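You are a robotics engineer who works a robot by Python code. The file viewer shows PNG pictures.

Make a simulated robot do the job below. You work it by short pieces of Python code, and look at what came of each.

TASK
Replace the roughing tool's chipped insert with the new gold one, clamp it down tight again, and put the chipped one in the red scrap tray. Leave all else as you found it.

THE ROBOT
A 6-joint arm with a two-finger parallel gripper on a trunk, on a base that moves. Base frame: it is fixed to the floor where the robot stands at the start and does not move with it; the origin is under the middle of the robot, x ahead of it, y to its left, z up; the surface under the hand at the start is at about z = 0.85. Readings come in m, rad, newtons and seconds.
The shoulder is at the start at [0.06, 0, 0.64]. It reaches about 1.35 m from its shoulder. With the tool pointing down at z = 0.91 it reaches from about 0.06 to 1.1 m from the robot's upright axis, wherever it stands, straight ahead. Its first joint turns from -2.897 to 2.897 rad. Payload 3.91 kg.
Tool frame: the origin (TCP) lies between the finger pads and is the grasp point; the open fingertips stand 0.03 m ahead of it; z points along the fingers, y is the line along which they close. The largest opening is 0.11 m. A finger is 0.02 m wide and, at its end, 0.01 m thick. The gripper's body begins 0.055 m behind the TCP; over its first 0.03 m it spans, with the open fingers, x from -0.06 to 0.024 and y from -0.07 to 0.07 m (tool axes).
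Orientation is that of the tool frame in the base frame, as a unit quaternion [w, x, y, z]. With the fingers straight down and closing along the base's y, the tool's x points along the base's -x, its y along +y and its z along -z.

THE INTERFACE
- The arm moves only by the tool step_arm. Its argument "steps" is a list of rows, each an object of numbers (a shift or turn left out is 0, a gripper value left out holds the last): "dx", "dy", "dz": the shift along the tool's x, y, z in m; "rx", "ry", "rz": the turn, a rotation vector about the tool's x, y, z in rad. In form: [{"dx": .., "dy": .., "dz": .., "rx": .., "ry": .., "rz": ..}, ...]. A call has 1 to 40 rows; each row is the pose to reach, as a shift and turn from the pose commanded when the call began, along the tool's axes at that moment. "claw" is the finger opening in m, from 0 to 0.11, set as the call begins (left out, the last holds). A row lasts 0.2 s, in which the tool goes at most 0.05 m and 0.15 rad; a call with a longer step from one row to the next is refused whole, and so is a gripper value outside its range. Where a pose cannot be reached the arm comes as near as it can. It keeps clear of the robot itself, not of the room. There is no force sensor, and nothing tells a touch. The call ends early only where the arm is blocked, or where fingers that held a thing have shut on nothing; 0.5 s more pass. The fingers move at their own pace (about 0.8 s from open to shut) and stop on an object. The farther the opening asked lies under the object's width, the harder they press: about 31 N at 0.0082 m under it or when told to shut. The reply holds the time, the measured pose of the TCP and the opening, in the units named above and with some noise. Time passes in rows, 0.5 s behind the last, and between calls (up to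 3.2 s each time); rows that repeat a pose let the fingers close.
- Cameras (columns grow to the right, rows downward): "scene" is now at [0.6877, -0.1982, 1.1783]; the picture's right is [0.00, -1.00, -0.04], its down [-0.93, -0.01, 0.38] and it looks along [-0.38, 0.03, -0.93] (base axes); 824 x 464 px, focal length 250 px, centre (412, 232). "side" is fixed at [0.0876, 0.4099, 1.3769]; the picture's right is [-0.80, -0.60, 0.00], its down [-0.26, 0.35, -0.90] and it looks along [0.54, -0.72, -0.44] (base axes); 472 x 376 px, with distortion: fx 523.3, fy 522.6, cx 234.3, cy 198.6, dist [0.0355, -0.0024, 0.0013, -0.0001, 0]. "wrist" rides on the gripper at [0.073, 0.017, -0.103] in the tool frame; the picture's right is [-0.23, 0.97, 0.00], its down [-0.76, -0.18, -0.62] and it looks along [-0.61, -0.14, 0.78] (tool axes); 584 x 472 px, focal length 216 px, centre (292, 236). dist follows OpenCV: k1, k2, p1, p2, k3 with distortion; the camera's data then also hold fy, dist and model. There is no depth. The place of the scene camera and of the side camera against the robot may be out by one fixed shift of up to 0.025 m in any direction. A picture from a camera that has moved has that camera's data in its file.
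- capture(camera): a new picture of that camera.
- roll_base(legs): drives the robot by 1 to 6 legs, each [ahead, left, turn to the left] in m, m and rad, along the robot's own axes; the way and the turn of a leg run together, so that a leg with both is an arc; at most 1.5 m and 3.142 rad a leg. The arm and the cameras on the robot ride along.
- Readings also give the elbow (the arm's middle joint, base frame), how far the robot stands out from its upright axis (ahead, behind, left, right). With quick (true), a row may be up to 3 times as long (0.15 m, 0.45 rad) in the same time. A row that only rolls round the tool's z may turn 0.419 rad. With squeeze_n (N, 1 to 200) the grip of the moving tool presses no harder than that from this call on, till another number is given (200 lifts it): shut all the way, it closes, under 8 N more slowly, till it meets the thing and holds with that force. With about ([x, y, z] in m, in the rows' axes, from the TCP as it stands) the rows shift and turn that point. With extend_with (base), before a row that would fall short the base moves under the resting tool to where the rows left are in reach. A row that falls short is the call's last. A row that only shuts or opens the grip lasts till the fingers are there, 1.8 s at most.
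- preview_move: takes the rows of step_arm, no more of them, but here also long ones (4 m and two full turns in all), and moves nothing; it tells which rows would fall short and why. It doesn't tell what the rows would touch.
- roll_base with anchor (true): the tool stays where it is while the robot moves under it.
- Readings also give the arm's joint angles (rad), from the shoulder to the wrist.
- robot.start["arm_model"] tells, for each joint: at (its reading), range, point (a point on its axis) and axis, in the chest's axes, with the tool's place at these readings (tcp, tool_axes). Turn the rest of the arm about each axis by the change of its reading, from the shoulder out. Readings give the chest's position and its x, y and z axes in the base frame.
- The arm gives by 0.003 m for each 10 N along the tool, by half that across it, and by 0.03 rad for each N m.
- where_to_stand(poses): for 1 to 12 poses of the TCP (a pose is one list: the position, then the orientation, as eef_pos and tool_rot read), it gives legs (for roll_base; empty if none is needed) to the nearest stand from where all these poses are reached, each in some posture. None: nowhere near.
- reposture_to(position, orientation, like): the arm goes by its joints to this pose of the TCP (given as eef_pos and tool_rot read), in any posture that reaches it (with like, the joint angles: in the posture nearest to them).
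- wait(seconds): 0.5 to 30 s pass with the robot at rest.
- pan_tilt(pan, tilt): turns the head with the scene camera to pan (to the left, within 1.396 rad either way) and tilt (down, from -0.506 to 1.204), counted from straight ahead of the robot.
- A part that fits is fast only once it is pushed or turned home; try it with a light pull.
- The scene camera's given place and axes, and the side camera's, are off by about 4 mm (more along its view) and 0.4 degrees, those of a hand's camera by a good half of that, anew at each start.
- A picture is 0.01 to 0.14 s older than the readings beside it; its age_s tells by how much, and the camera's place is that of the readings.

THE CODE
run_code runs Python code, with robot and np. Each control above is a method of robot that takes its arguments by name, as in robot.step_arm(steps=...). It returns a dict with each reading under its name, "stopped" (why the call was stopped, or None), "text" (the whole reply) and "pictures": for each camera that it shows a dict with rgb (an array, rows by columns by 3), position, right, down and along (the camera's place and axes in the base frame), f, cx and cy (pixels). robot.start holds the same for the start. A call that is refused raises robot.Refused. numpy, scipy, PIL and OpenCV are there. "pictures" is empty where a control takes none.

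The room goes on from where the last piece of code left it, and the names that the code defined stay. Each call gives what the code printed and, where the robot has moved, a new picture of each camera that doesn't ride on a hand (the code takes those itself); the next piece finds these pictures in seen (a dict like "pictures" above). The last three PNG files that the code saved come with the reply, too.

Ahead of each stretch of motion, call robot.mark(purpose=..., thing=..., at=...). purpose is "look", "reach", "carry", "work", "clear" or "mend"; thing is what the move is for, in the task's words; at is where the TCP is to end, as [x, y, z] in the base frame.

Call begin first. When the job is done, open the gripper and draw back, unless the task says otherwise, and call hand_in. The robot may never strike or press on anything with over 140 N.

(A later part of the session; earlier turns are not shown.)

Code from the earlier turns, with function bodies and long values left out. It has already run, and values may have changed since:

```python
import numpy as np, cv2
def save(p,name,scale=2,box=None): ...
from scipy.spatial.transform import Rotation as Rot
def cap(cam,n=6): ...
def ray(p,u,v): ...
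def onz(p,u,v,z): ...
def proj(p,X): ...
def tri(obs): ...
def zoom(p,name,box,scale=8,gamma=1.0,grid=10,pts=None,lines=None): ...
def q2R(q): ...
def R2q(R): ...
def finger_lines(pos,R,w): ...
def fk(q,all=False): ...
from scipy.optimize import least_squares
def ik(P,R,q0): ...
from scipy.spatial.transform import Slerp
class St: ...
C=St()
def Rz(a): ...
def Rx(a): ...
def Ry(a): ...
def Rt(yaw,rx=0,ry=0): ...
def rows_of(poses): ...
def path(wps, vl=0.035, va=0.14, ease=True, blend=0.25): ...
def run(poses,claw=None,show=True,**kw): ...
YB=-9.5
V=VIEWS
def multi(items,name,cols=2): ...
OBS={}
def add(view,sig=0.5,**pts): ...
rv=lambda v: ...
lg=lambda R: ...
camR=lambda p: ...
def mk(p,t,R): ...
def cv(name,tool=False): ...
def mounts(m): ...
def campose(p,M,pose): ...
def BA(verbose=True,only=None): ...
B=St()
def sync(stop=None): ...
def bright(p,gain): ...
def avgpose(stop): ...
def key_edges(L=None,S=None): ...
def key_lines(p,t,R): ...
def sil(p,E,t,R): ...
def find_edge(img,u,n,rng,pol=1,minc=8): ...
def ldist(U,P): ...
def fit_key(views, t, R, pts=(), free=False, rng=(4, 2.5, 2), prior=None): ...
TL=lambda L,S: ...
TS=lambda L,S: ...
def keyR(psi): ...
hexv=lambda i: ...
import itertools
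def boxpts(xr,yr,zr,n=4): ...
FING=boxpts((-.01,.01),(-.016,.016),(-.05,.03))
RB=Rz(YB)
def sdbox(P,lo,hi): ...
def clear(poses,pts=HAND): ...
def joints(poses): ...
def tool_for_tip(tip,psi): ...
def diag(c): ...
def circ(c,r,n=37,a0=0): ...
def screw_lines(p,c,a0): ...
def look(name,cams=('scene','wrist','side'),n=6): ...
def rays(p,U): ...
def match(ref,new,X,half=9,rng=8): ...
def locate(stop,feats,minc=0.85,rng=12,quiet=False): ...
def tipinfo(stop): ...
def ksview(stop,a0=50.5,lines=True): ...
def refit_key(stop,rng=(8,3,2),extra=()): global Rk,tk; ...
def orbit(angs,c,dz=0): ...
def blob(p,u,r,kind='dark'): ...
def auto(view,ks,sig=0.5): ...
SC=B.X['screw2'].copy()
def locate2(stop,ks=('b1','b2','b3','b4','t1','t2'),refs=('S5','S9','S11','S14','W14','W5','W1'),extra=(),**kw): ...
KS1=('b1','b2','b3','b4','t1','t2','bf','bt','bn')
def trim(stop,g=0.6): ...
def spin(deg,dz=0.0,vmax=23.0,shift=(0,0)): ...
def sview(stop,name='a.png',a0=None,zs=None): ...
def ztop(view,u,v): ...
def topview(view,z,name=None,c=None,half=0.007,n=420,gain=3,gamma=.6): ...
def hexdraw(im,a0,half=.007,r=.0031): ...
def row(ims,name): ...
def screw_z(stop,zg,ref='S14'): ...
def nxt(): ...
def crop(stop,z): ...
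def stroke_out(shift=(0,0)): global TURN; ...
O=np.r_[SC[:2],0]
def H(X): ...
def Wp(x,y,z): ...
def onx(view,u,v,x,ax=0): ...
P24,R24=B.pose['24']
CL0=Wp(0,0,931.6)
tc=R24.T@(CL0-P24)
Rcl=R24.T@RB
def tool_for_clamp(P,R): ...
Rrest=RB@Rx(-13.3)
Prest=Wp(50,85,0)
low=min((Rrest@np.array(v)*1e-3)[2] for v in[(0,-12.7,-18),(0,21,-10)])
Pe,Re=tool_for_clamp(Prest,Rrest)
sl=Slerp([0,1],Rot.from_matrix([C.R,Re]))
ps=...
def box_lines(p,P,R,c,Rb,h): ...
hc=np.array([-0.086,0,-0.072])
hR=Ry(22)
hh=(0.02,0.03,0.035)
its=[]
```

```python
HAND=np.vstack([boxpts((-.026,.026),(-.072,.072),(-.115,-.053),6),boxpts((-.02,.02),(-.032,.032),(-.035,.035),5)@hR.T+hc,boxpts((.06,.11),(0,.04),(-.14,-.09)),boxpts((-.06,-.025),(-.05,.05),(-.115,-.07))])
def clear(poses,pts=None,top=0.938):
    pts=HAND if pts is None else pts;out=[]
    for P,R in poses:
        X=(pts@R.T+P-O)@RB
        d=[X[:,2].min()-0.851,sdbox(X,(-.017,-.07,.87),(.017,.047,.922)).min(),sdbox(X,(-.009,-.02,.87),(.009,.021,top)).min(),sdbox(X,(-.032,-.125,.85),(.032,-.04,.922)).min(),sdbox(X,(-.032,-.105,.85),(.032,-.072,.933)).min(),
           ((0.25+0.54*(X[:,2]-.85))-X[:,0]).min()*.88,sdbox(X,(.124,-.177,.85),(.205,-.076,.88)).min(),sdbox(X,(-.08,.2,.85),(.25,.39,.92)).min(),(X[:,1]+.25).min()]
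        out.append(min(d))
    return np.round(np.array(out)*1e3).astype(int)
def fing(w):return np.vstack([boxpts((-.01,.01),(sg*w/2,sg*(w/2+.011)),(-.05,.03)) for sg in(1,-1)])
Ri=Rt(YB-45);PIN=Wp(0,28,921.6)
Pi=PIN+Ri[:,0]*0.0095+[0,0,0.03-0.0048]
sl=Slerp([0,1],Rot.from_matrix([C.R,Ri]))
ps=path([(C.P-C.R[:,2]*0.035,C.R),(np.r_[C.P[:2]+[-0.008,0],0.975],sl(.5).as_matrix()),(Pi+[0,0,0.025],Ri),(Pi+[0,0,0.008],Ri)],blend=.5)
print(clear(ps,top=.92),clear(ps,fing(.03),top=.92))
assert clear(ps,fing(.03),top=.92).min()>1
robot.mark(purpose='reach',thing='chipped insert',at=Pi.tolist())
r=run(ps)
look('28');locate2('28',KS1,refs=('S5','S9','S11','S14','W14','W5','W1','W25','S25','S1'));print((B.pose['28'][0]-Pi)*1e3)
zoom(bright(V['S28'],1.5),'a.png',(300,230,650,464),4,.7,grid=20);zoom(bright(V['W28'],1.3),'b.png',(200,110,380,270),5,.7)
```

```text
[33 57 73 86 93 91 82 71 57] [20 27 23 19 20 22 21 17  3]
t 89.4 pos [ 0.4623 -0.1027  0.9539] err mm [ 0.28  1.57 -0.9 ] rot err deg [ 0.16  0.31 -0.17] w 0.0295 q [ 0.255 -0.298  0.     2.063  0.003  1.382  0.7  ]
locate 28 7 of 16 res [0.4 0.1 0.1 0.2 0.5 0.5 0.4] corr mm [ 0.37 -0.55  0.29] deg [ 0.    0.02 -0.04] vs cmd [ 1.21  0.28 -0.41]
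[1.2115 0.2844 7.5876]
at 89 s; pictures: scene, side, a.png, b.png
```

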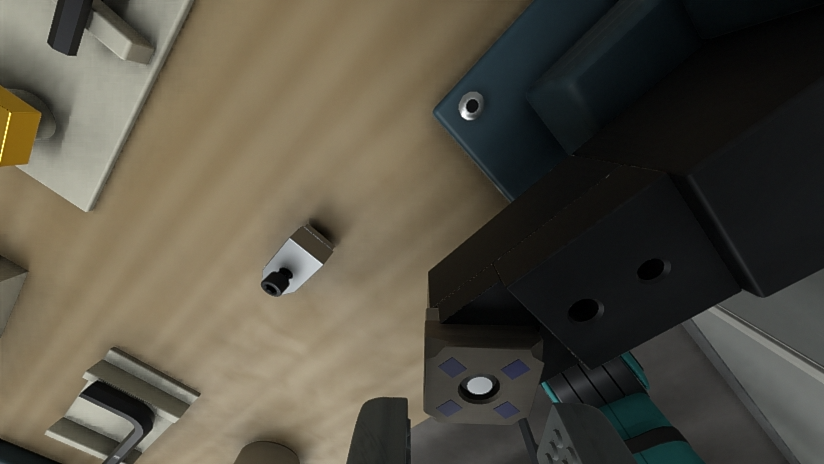

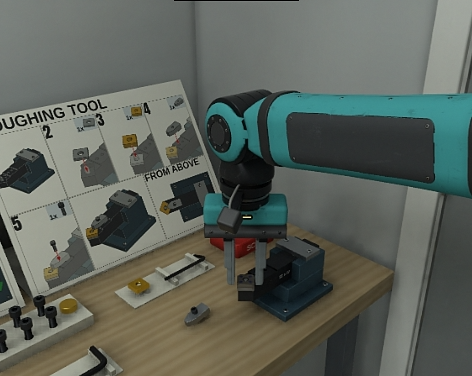

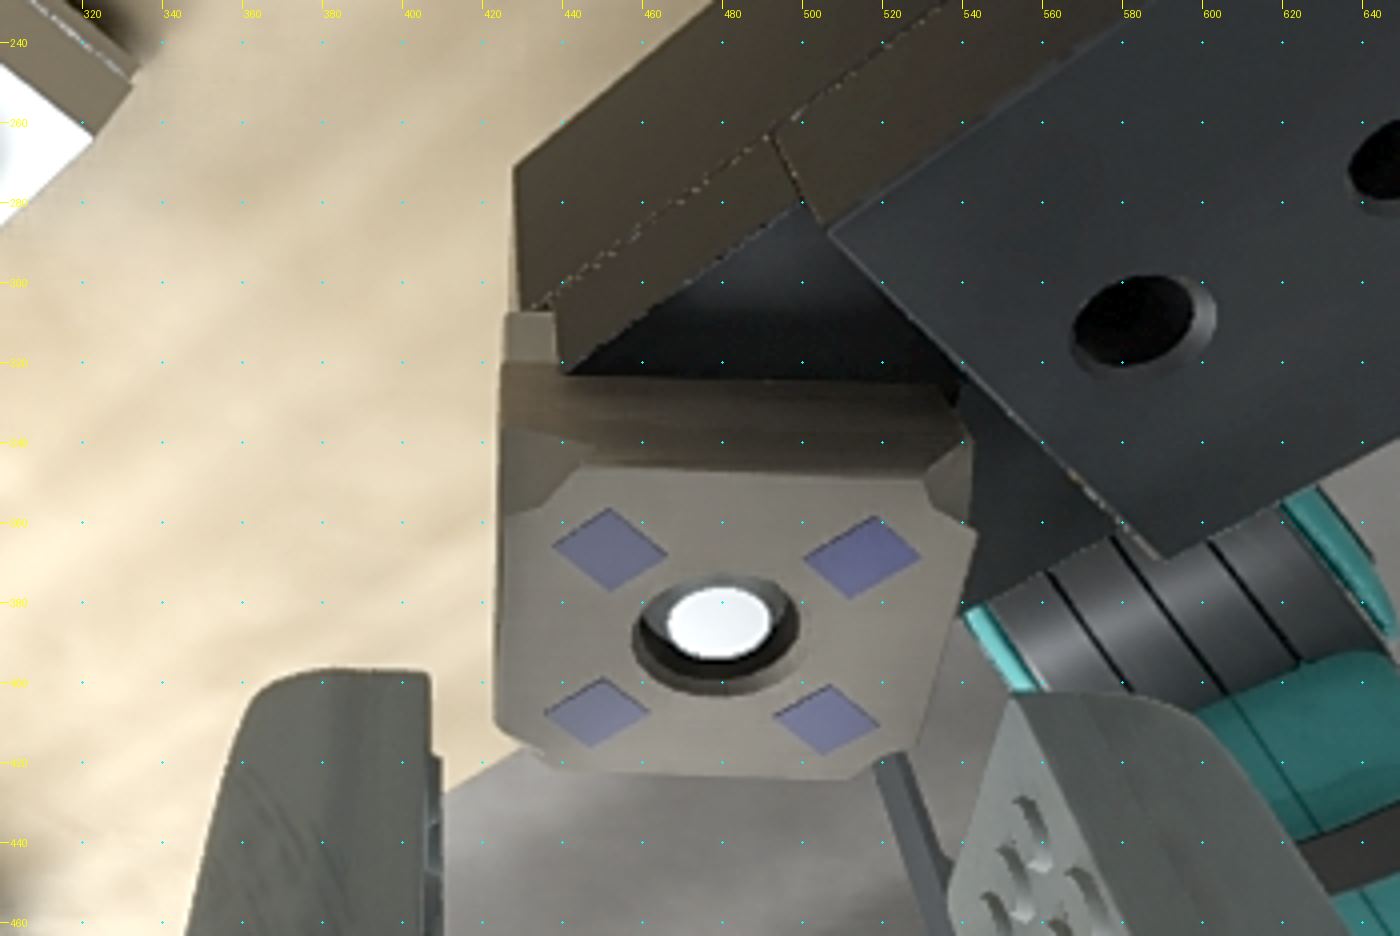

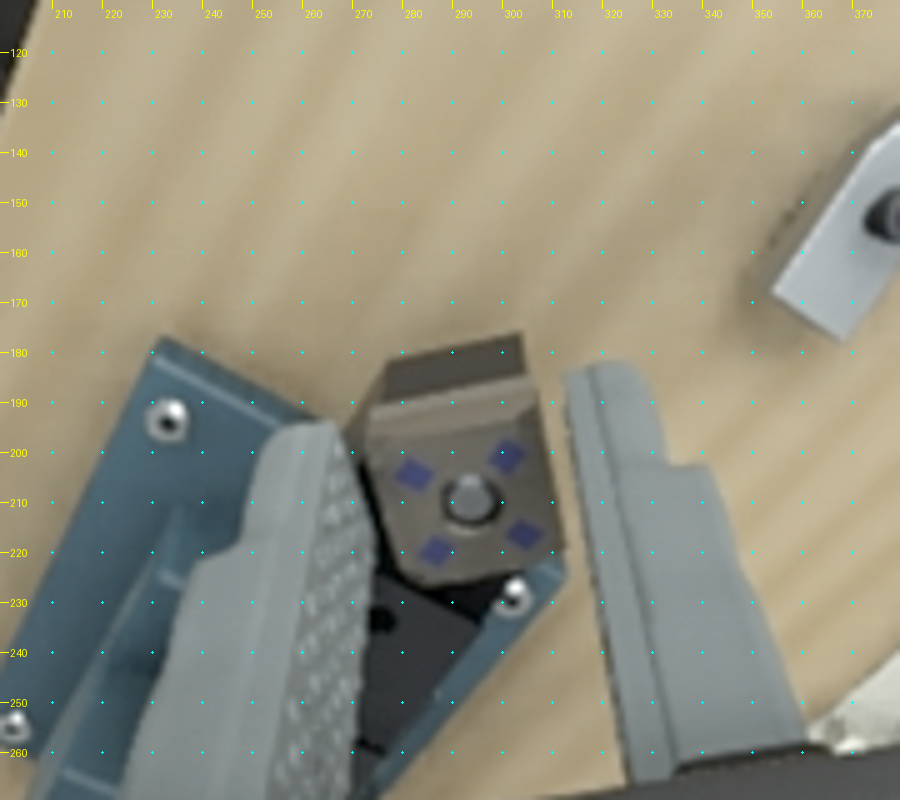

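```python
import io,contextlib
auto('S28',['b1','bf','bt','bn']);auto('W28',['b1','b3','b4','bf','bt','bn']);add('S28',pin=(479.3,385.2))
def BAq():
    with contextlib.redirect_stdout(io.StringIO()):BA()
BAq()
s28=cv('S28')
print([H(onz(s28,u,v,.9187)) for u,v in[(506.5,287),(590,369),(585,311),(654.5,270)]],H(B.X['pin']))
print('insert edge',[H(onz(s28,u,v,.9216)) for u,v in[(444.5,345.5),(529.5,348),(441,422),(511,424.5)]])
trim('28')
r=run(path([(Pi,Ri)],vl=.005))
look('29',n=3);REFS=('S5','S9','S11','S14','W14','W5','W1','W25','S25','S1','S28','W28');locate2('29',KS1,refs=REFS);print((B.pose['29'][0]-Pi)*1e3)
e=B.pose['29'][0]-Pi
assert abs(e).max()<0.0013
r=run([(Pi,Ri)],claw=0.0)
look('30');locate2('30',KS1,refs=REFS);print((B.pose['30'][0]-Pi)*1e3)
robot.mark(purpose='carry',thing='chipped insert',at=(Pi+[0,0,.014]).tolist())
r=run([(Pi+[0,0,z],Ri) for z in(.001,.003,.006,.010,.014)])
look('31')
zoom(bright(V['S31'],1.5),'a.png',(300,230,650,464),4,.7,grid=20);zoom(bright(V['W31'],1.3),'b.png',(200,110,380,270),5,.7);zoom(V['D31'],'c.png',(210,230,290,310),10,.6)
```

```text
S28 b1 [471.9 105.5] [0.3 0.2]
S28 bf [452.  367.3] [0.1 0.2]
S28 bt [448.8 408. ] [0.1 0.1]
S28 bn [506.2 409.8] [0.1 0.4]
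W28 b1 [298.2 227.2] [-3.6 -2.6]
W28 b3 [233.2 194.4] [0. 0.]
W28 b4 [201.6 255.7] [0.1 0.6]
W28 bf [304.5 216.5] [ 0.2 -0.1]
W28 bt [300.9 200.9] [ 0.1 -0.2]
W28 bn [282.5 204.5] [ 0.2 -0.1]
[array([ 15.8,   7.7, 918.7]), array([-15. ,   7.7, 918.7]), array([  0.2,  -0.1, 918.7]), array([ -0.1, -14.2, 918.7])] [  0.   28.  920.6]
insert edge [array([ 15.3,  24.9, 921.6]), array([  2.9,  12.8, 921.6]), array([ -2.6,  42.4, 921.6]), array([-14.6,  30.5, 921.6])]
t 90.4 pos [ 0.4612 -0.1036  0.9476] err mm [-0.82  0.67  0.8 ] rot err deg [-0.2   0.1   0.14] w 0.0295 q [ 0.251 -0.302  0.     2.077 -0.003  1.365  0.696]
locate 29 9 of 17 res [0.  0.1 0.4 0.1 0.2 0.1 0.4 0.3 0.2] corr mm [ 0.01 -0.49  0.07] deg [-0.02 -0.01  0.01] vs cmd [-0.41  0.8   0.97]
[-0.4101  0.8021  0.9728]
t 90.9 pos [ 0.4608 -0.1034  0.9476] err mm [-1.22  0.87  0.8 ] rot err deg [-0.2   0.1   0.14] w 0.0248 q [ 0.251 -0.302  0.     2.077 -0.003  1.367  0.696]
locate 30 9 of 17 res [0.5 0.1 0.1 0.2 0.3 0.  0.2 0.6 0.5] corr mm [ 0.42 -0.3   0.02] deg [-0.07  0.08 -0.12] vs cmd [-0.41  1.2   0.92]
[-0.4109  1.1983  0.9239]
t 92.5 pos [ 0.4618 -0.1049  0.9622] err mm [-0.22 -0.63  1.4 ] rot err deg [-0.15  0.21  0.14] w 0.0248 q [ 0.253 -0.305  0.     2.054 -0.003  1.393  0.695]
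at 92 s; pictures: scene, side, a.png, b.png, c.png
```

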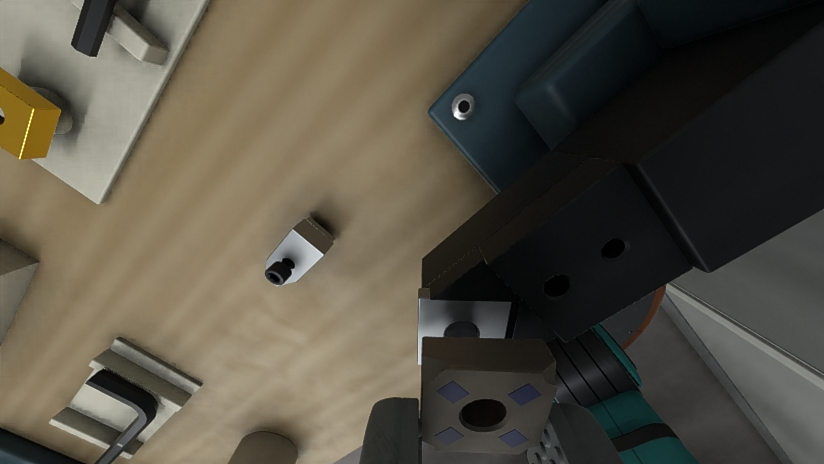

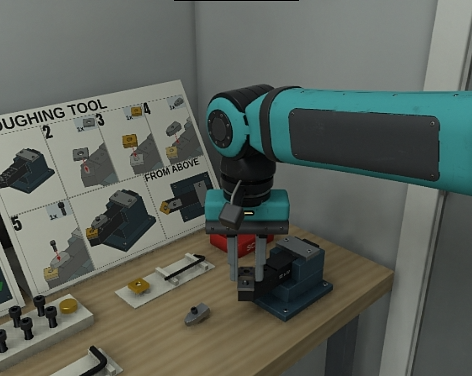

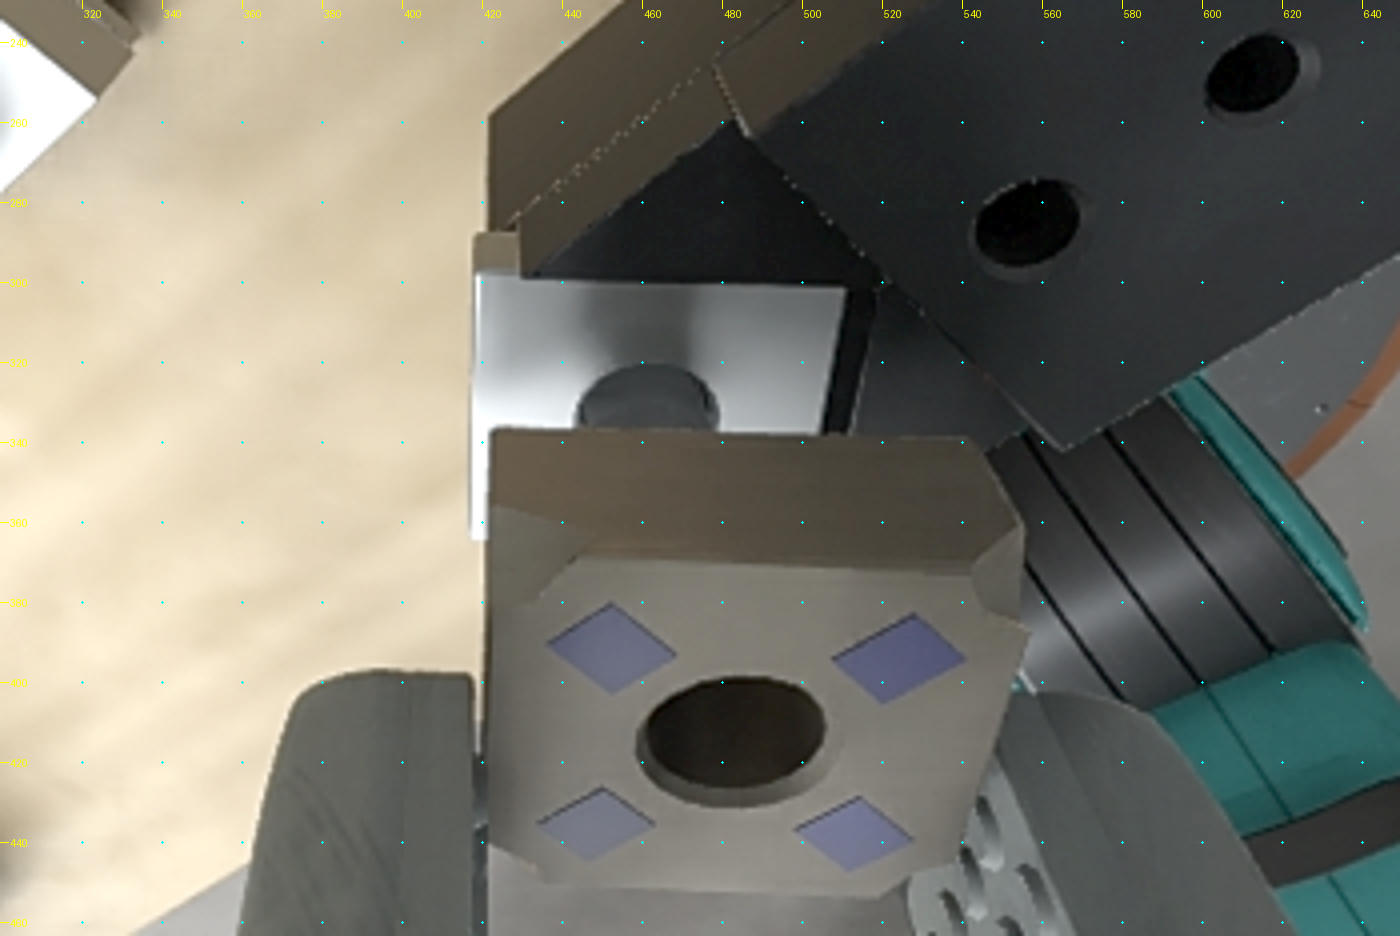

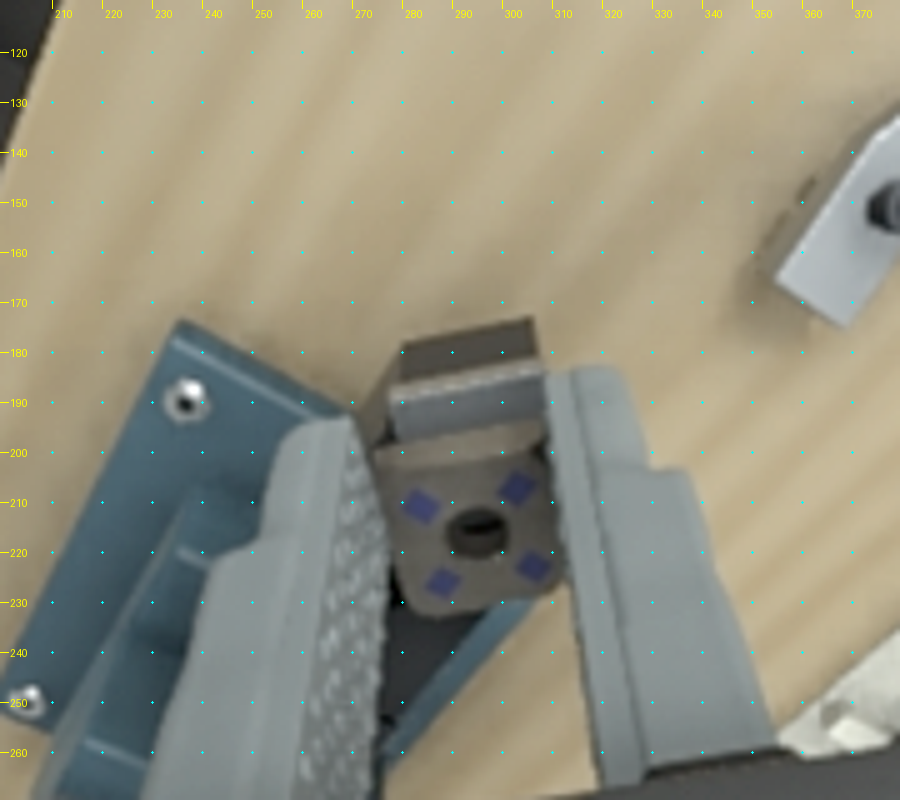

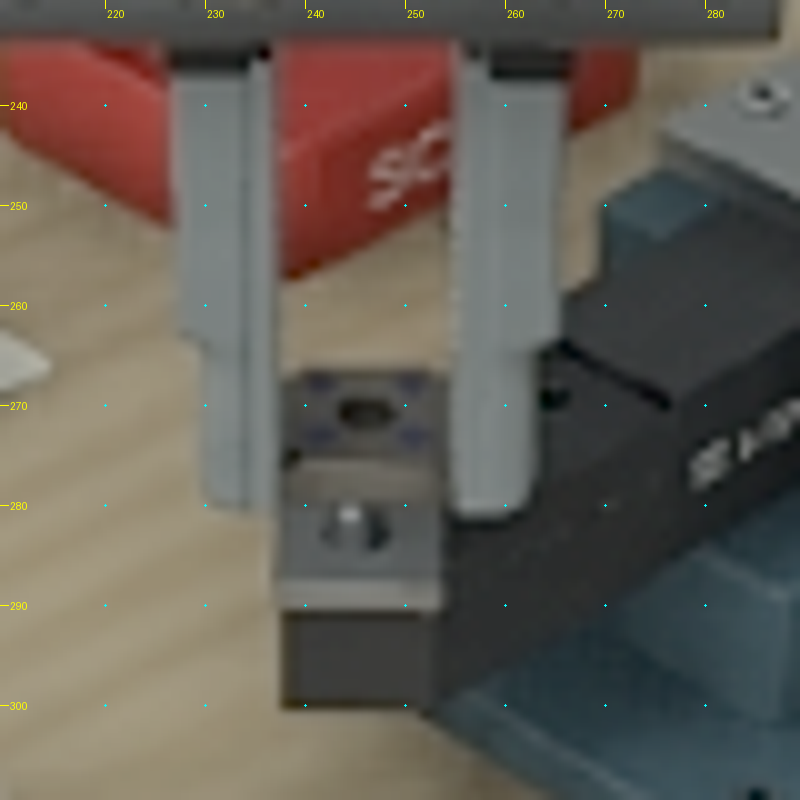

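```python
OBS.pop(('W28','b1'));add('W28',b1=(301.8,229.7));BAq()
KS2=('b1','b2','b3','b4','t1','t2')
s28=cv('S28');FH=[('S28',onz(s28,u,v,.9187)) for u,v in[(585,311),(654.5,270)]]
locate2('31',KS2,refs=REFS,extra=FH)
Pt=Wp(163,-123,888.3)+Ri[:,0]*0.0105
ps=path([(Wp(50,5,968),Ri),(np.r_[Pt[:2],0.95],Ri),(Pt+[0,0,0.014],Ri)],blend=.5,vl=.04)+[(Pt+[0,0,z],Ri) for z in(.005,0)]
ins=boxpts((-.024,.003),(-.013,.013),(.026,.034))
print(clear(ps,top=.92),clear(ps,np.vstack([fing(.03),ins]),top=.92))
assert clear(ps,top=.92).min()>10
robot.mark(purpose='carry',thing='chipped insert to the red scrap tray',at=Pt.tolist())
r=run(ps)
look('32',n=3);save(V['W32'],'a.png',2)
```

```text
locate 31 4 of 13 res [0.1 0.1 0.2 0.1] corr mm [-0.07  0.16 -0.43] deg [-0.02  0.03 -0.  ] vs cmd [-0.97  0.18  0.68]
[66 83 84 80 66 38 29 29 29 29] [  7  14  21  41  42  36   8 -12 -15 -12]
t 95.0 pos [ 0.5972 -0.2808  0.8886] err mm [-0.08 -1.51  0.3 ] rot err deg [-0.15  0.21  0.14] w 0.0248 q [ 0.482  0.04   0.     1.862 -0.002  1.237  0.468]
at 95 s; pictures: scene, side, a.png
```

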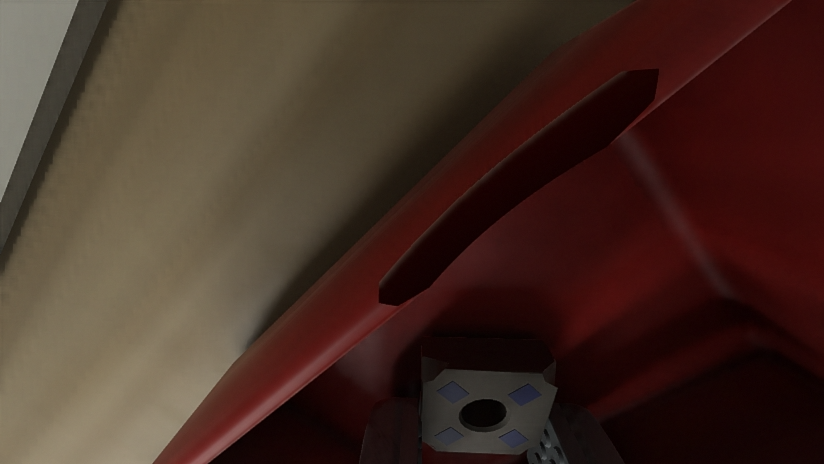

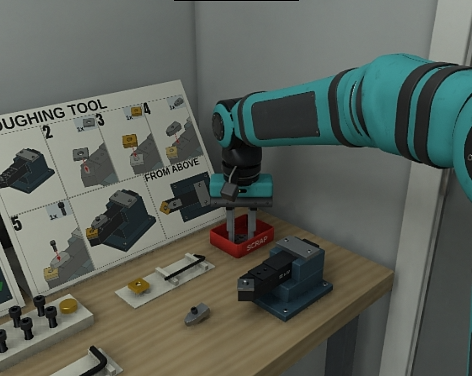

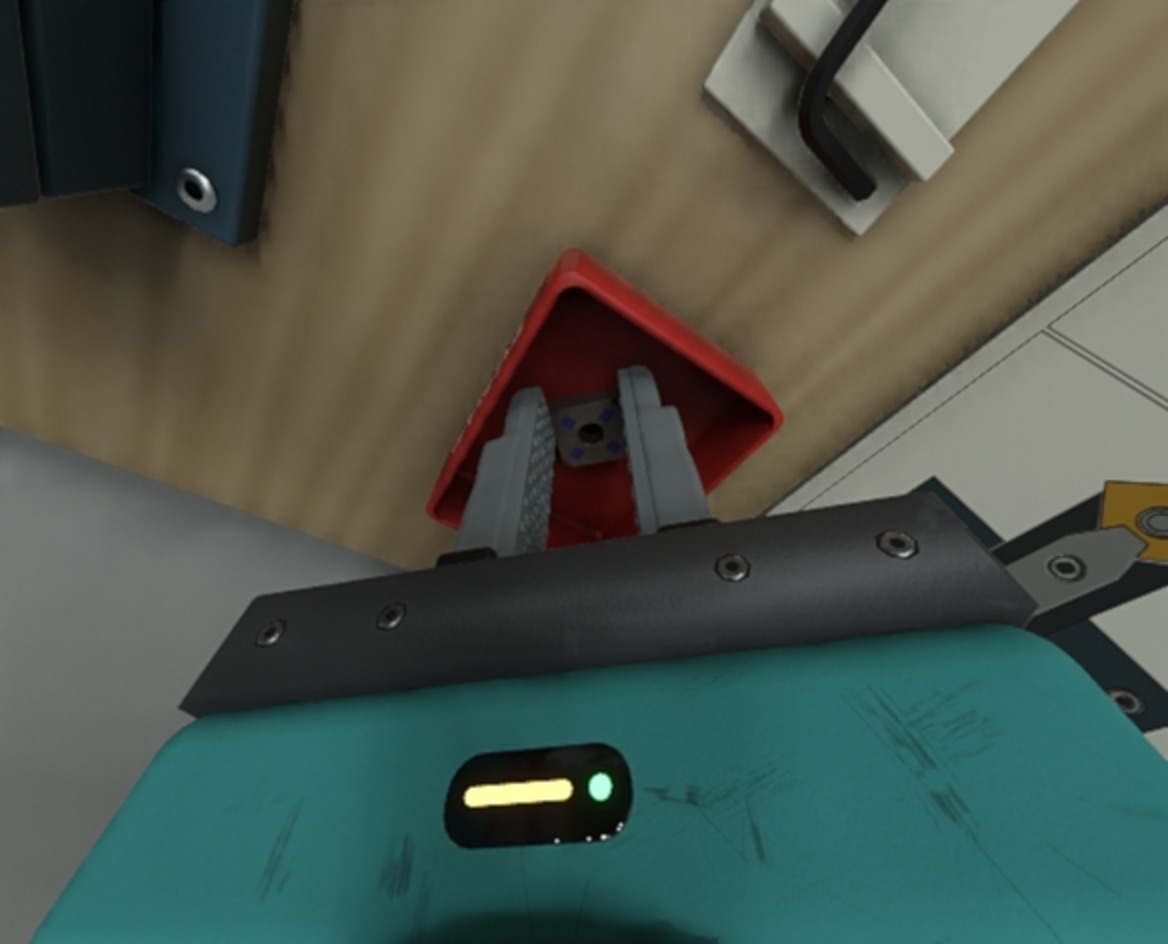

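```python
robot.mark(purpose='clear',thing='chipped insert',at=(C.P+[0,0,.05]).tolist())
r=run([(C.P+[0,0,-0.0006],C.R)],claw=0.034)
look('33',n=2)
g=[B.X[k] for k in['g1','g2','g3','g4']];gy=np.mean([(np.degrees(np.arctan2(*(g[i]-g[(i+1)%4])[1::-1]))+45)%90-45 for i in range(4)]);GC=(np.mean(g,0)+B.X['gold'])/2;print(gy,GC)
Rg=Rt(gy-90);Pg=GC+Rg[:,0]*0.0098+[0,0,0.03-0.0043]
sl=Slerp([0,1],Rot.from_matrix([C.R,Rg]))
ps=path([(C.P+[0,0,0.055],C.R),(Pg+[0,-0.02,0.04],sl(.95).as_matrix()),(Pg+[0,0,0.008],Rg)],blend=.35,vl=.04)
print(clear(ps,top=.92),clear(ps,fing(.034),top=.92))
robot.mark(purpose='reach',thing='new gold insert',at=Pg.tolist())
r=run(ps)
look('34')
zoom(V['S34'],'a.png',(300,230,650,464),4,.9,grid=20);zoom(V['W34'],'b.png',(200,110,380,270),5,.9);save(bright(V['S33'],2),'c.png',1)
```

```text
t 95.9 pos [ 0.5966 -0.2812  0.8879] err mm [-0.68 -1.91  0.2 ] rot err deg [-0.1   0.31  0.24] w 0.0338 q [ 0.482  0.04   0.     1.862 -0.002  1.237  0.466]
-7.274900330490082 [ 0.6439 -0.0599  0.8686]
[29 34 62 72 77 74 73 67 61] [-3 29 31 34 57 56 54 38 21]
t 98.2 pos [ 0.6435 -0.0493  0.9015] err mm [-1.6   0.92 -0.77] rot err deg [ 0.02  0.32 -0.11] w 0.0338 q [0.084 0.005 0.    1.874 0.    1.262 1.613]
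at 98 s; pictures: scene, side, a.png, b.png, c.png
```

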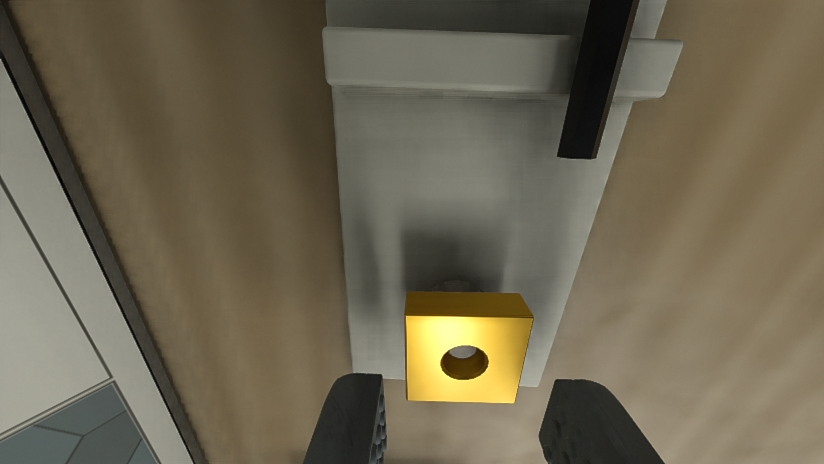

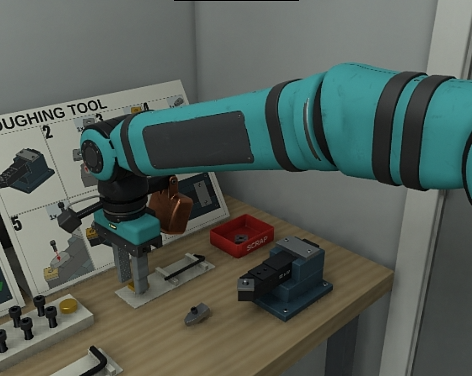

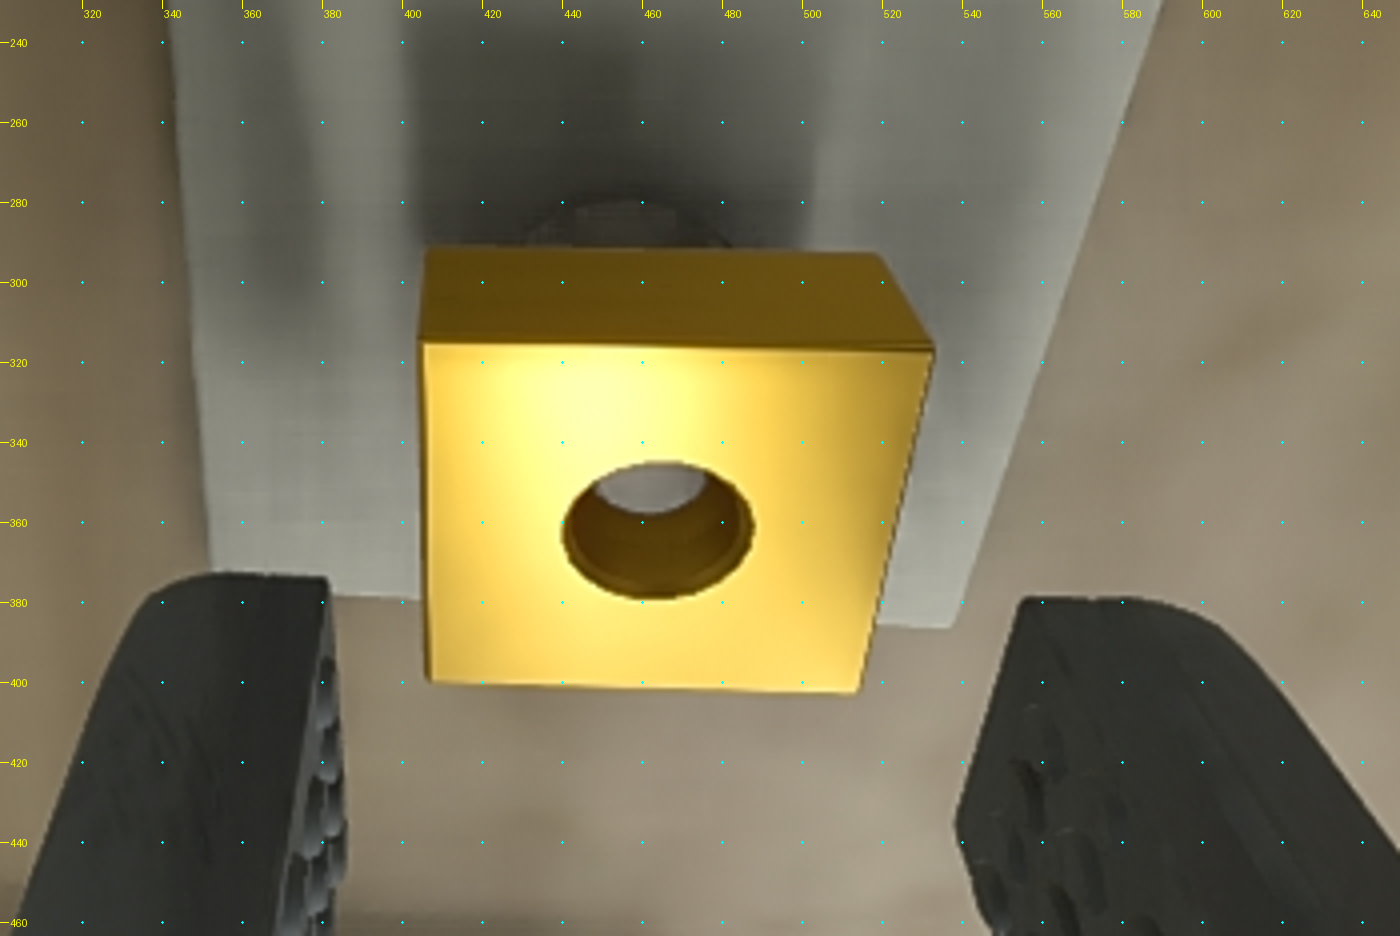

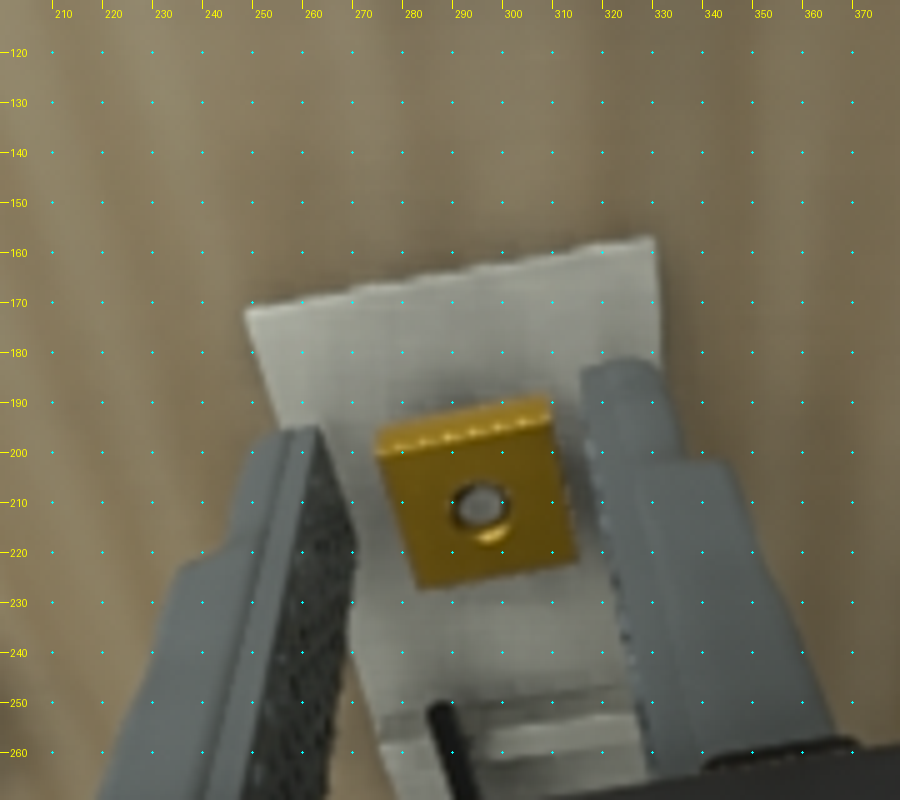

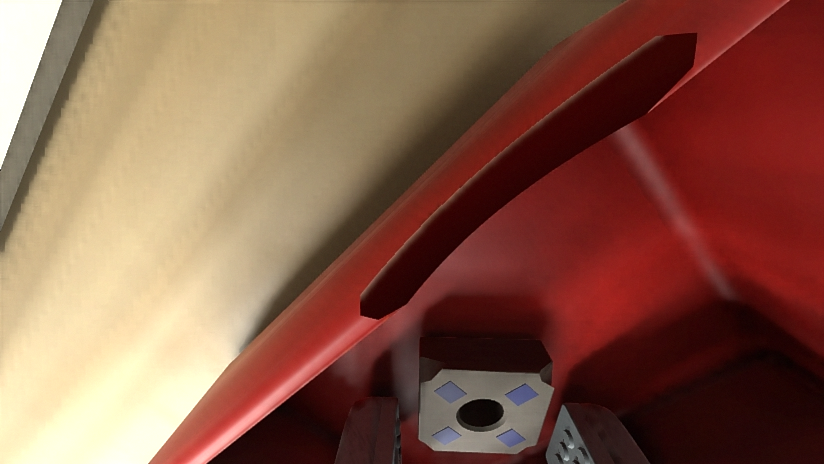

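```python
def fit_edges(views,t,R,rng=(6,3,2),prior=(.003,.05),quiet=False):
    x=np.zeros(6)
    for rg in rng:
        ob=[];tt,RR=t+x[:3],R@rv(x[3:])
        for p,E in views:
            img=p['rgb'].astype(float)
            for e in E:
                e=np.array(e)*1e-3;U=proj(p,e@RR.T+tt);d=U[1]-U[0];n=np.array([-d[1],d[0]])/np.linalg.norm(d)
                Q=[find_edge(img,U[0]+f*d,n,rg if p['cam']=='scene' else min(rg,2.5),minc=2.5) for f in np.linspace(.1,.9,10)];Q=[q for q in Q if q is not None]
                if len(Q)>3:ob.append((p,e,np.array(Q)))
        f=lambda x:np.concatenate([ldist(proj(p,e@(R@rv(x[3:])).T+t+x[:3]),Q)*.6 for p,e,Q in ob]+[x/np.repeat(prior,3)*.3])
        x=least_squares(f,x,loss='soft_l1',f_scale=.4,x_scale=1e-3).x
    tt,RR=t+x[:3],R@rv(x[3:])
    if not quiet:print([(p['cam'][0],round(float(np.median(ldist(proj(p,e@RR.T+tt),Q))),1)) for p,e,Q in ob])
    return tt,RR
a=12.7
TOPE=[[(-a,-a,0),(-a,a,0)],[(-a,a,0),(a,a,0)],[(a,a,0),(a,-a,0)],[(a,-a,0),(-a,-a,0)]]
INS_S=TOPE+[[(-a,-a,-7.94),(-a,a,-7.94)],[(-a,-a,0),(-a,-a,-7.94)],[(-a,a,0),(-a,a,-7.94)]]
INS_W=[TOPE[0],TOPE[1],TOPE[3],[(a,-a,-7.94),(a,a,-7.94)]]
RI0=np.diag([1.,-1,-1])
def fit_ins(stop,t,R=RI0,**kw):
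    t,R=fit_edges([(cv('S'+stop,True),INS_S),(cv('W'+stop,True),INS_W)],np.array(t),R,**kw);print('insert in hand mm',np.round(t*1e3,2),'deg',np.round(np.degrees(lg(R@RI0.T)),2));return t,R
w=V['W34'];ti,Rin=fit_ins('34',w['R'].T@(GC-w['tcp']))
B.pose['34']=(GC-w['R']@ti,w['R']);print((B.pose['34'][0]-C.P)*1e3)
trim('34')
r=run(path([(Pg,Rg)],vl=.005))
look('35',n=3);ti,Rin=fit_ins('35',[-.0098,0,.0257],rng=(9,4,2))
```

```text
[('s', 0.0), ('s', 0.2), ('s', 0.1), ('s', 0.8), ('s', -0.1), ('s', 0.0), ('s', -0.3), ('w', -0.1), ('w', 0.4), ('w', 0.1), ('w', -0.7)]
insert in hand mm [-10.12   0.25  32.94] deg [-0.43 -0.86  0.16]
[-0.0614  0.3554 -0.7611]
t 99.1 pos [ 0.6453 -0.0507  0.8954] err mm [ 0.2  -0.48  1.13] rot err deg [0.02 0.32 0.06] w 0.0338 q [0.087 0.009 0.    1.887 0.002 1.248 1.609]
[('s', -0.1), ('s', 0.1), ('s', 0.1), ('s', 0.2), ('s', 0.2), ('s', 0.1), ('s', -0.1), ('w', -0.0), ('w', 0.3), ('w', 0.1), ('w', -0.7)]
insert in hand mm [-9.2   0.45 25.7 ] deg [-0.24 -0.77  0.22]
at 99 s; pictures: scene, side
```

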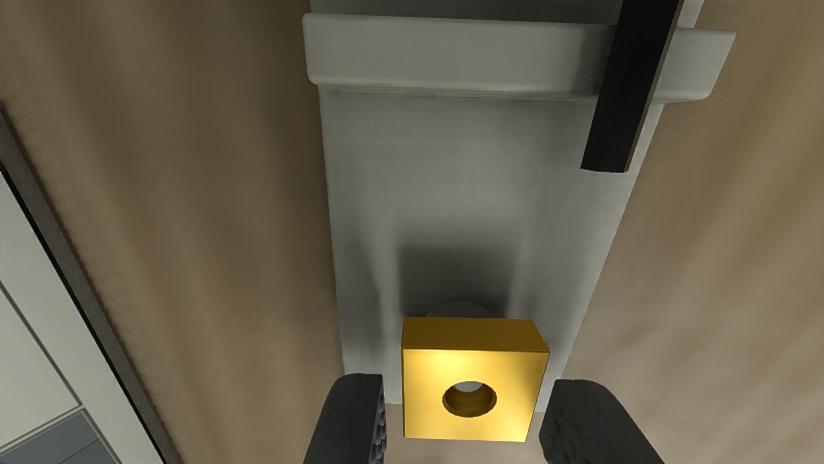

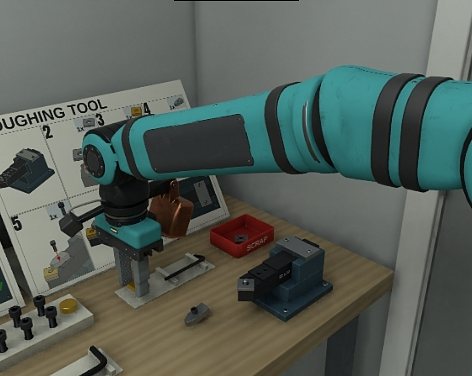

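```python
r=run([(C.P,C.R)],claw=0.0)
assert 0.023<r['width']<0.026
Ph=PIN-Ri@np.array([-.0092,0,.0257])+[0,0,0.0125]
sl=Slerp([0,1],Rot.from_matrix([C.R,Ri]))
P0=C.P.copy();pre=[(P0+[0,0,z],C.R) for z in(.002,.006,.013)]
C.P=pre[-1][0];ps=pre+path([(P0+[-0.005,0,0.06],sl(.1).as_matrix()),(Ph+[0.012,0.004,0.018],Ri),(Ph,Ri)],blend=.5,vl=.04);C.P=P0
print(clear(ps,top=.92),clear(ps,np.vstack([fing(.026),ins]),top=.92))
assert clear(ps,np.vstack([fing(.026),ins]),top=.92).min()>2
robot.mark(purpose='carry',thing='new gold insert to the pocket',at=Ph.tolist())
r=run(ps)
look('36');ti,Rin=fit_ins('36',[-.0092,0,.0257]);locate2('36',KS2,refs=REFS,extra=FH)
def ins_info(stop):
    P,R=B.pose[stop];print('insert top vs seat mm',np.round(H(P+R@ti)-[0,28,921.6],2),'deg',np.round(np.degrees(lg(R@Rin@(Ri@RI0).T)),2))
ins_info('36')
zoom(bright(V['S36'],1.3),'a.png',(300,230,650,464),4,.7,grid=20);zoom(V['W36'],'b.png',(200,110,380,270),5,.8)
```

```text
t 99.7 pos [ 0.6449 -0.0508  0.8951] err mm [-0.2  -0.58  0.83] rot err deg [-0.01 -0.16  0.06] w 0.0251 q [0.087 0.005 0.    1.89  0.    1.241 1.609]
[ 58  60  63  73  95 101  96  94  86  78  62] [11 15 22 41 68 75 61 31 18 18  4]
t 102.4 pos [ 0.4613 -0.1045  0.961 ] err mm [-0.9   0.01  1.2 ] rot err deg [0.   0.26 0.14] w 0.0251 q [ 0.257 -0.302  0.     2.054 -0.002  1.393  0.693]
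[('s', -0.3), ('s', 0.2), ('s', 0.5), ('s', 0.5), ('s', -0.1), ('s', -0.1), ('w', -0.3), ('w', -0.1), ('w', 0.5), ('w', -0.5)]
insert in hand mm [-9.2  -0.29 25.17] deg [-1.85 -0.49 -0.22]
locate 36 5 of 13 res [0.4 0.2 0.1 0.1 0.1] corr mm [ 0.56  0.03 -0.13] deg [-0.04  0.03 -0.01] vs cmd [-0.34 -0.53  0.77]
insert top vs seat mm [-0.5 -0.8 13.8] deg [ 0.63 -1.53  0.31]
at 102 s; pictures: scene, side, a.png, b.png
```

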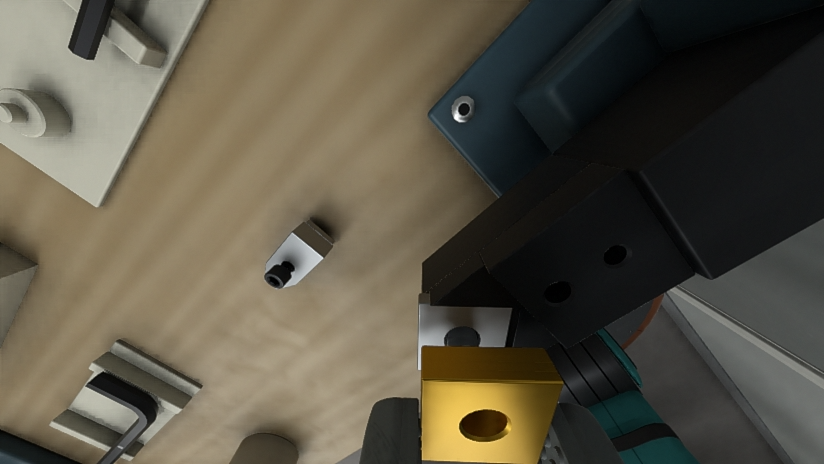

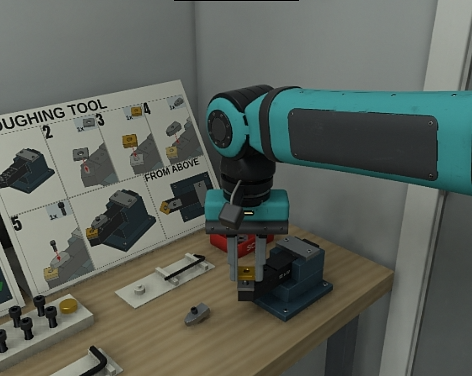

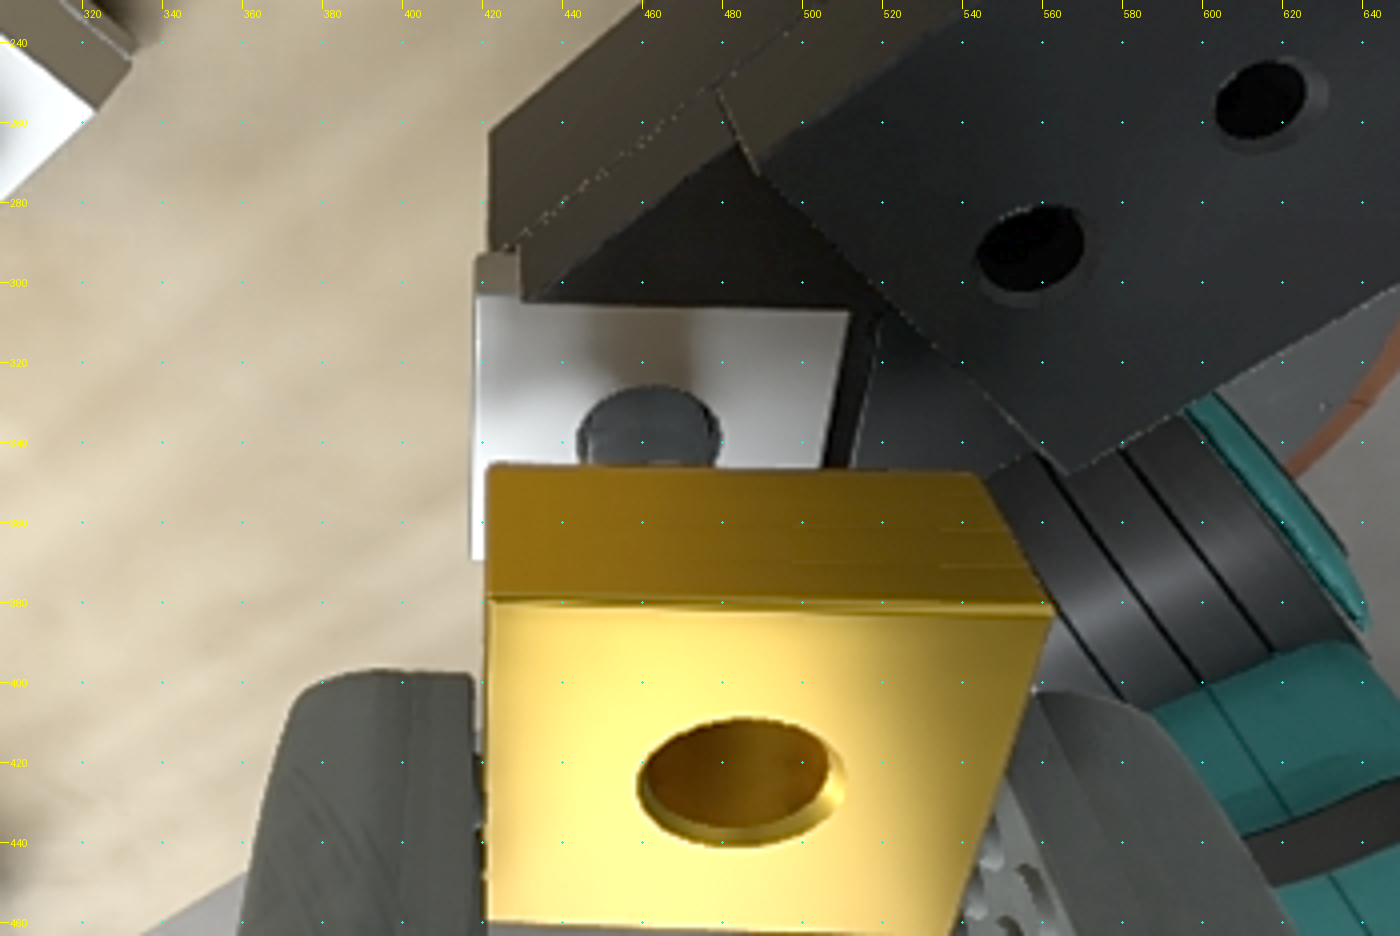

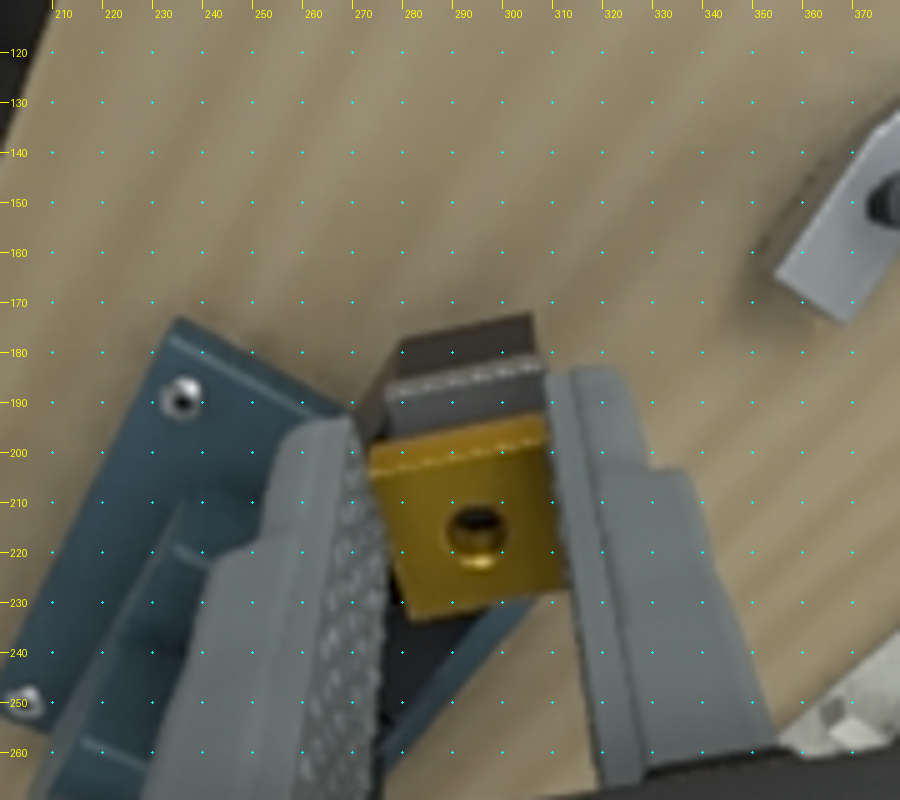

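```python
ti=np.array([-.0092,-.0001,.0254]);Rin=RI0
trim('36',0.8)
Pseat=Wp(0,28.2,921.6)-Ri@ti
robot.mark(purpose='carry',thing='new gold insert into the pocket',at=Pseat.tolist())
r=run([(Pseat+[0,0,z],Ri) for z in(.0105,.0075,.005,.003,.001)])
look('37');ti,Rin=fit_ins('37',ti);locate2('37',KS2,refs=REFS,extra=FH);ins_info('37')
zoom(bright(V['S37'],1.3),'a.png',(300,230,650,464),4,.7,grid=20);zoom(V['W37'],'b.png',(240,150,350,260),8,.8);zoom(V['D37'],'c.png',(210,240,290,310),10,.6)
```

```text
t 103.9 pos [ 0.4617 -0.1037  0.9488] err mm [-0.61  0.56  0.8 ] rot err deg [-0.16 -0.31  0.09] w 0.0251 q [ 0.253 -0.302  0.     2.077 -0.002  1.36   0.698]
[('s', -0.6), ('s', 0.1), ('s', 0.4), ('s', 0.3), ('s', 0.1), ('s', -0.3), ('w', -0.5), ('w', 0.1), ('w', 0.3), ('w', -0.7)]
insert in hand mm [-9.37 -0.28 25.13] deg [-2.01 -0.5  -0.25]
locate 37 5 of 13 res [0.4 0.2 0.1 0.1 0.2] corr mm [ 0.83  0.34 -0.6 ] deg [-0.01  0.02 -0.04] vs cmd [0.26 0.53 0.16]
insert top vs seat mm [0.3 0.5 1.5] deg [ 0.58 -2.25  0.3 ]
at 104 s; pictures: scene, side, a.png, b.png, c.png
```

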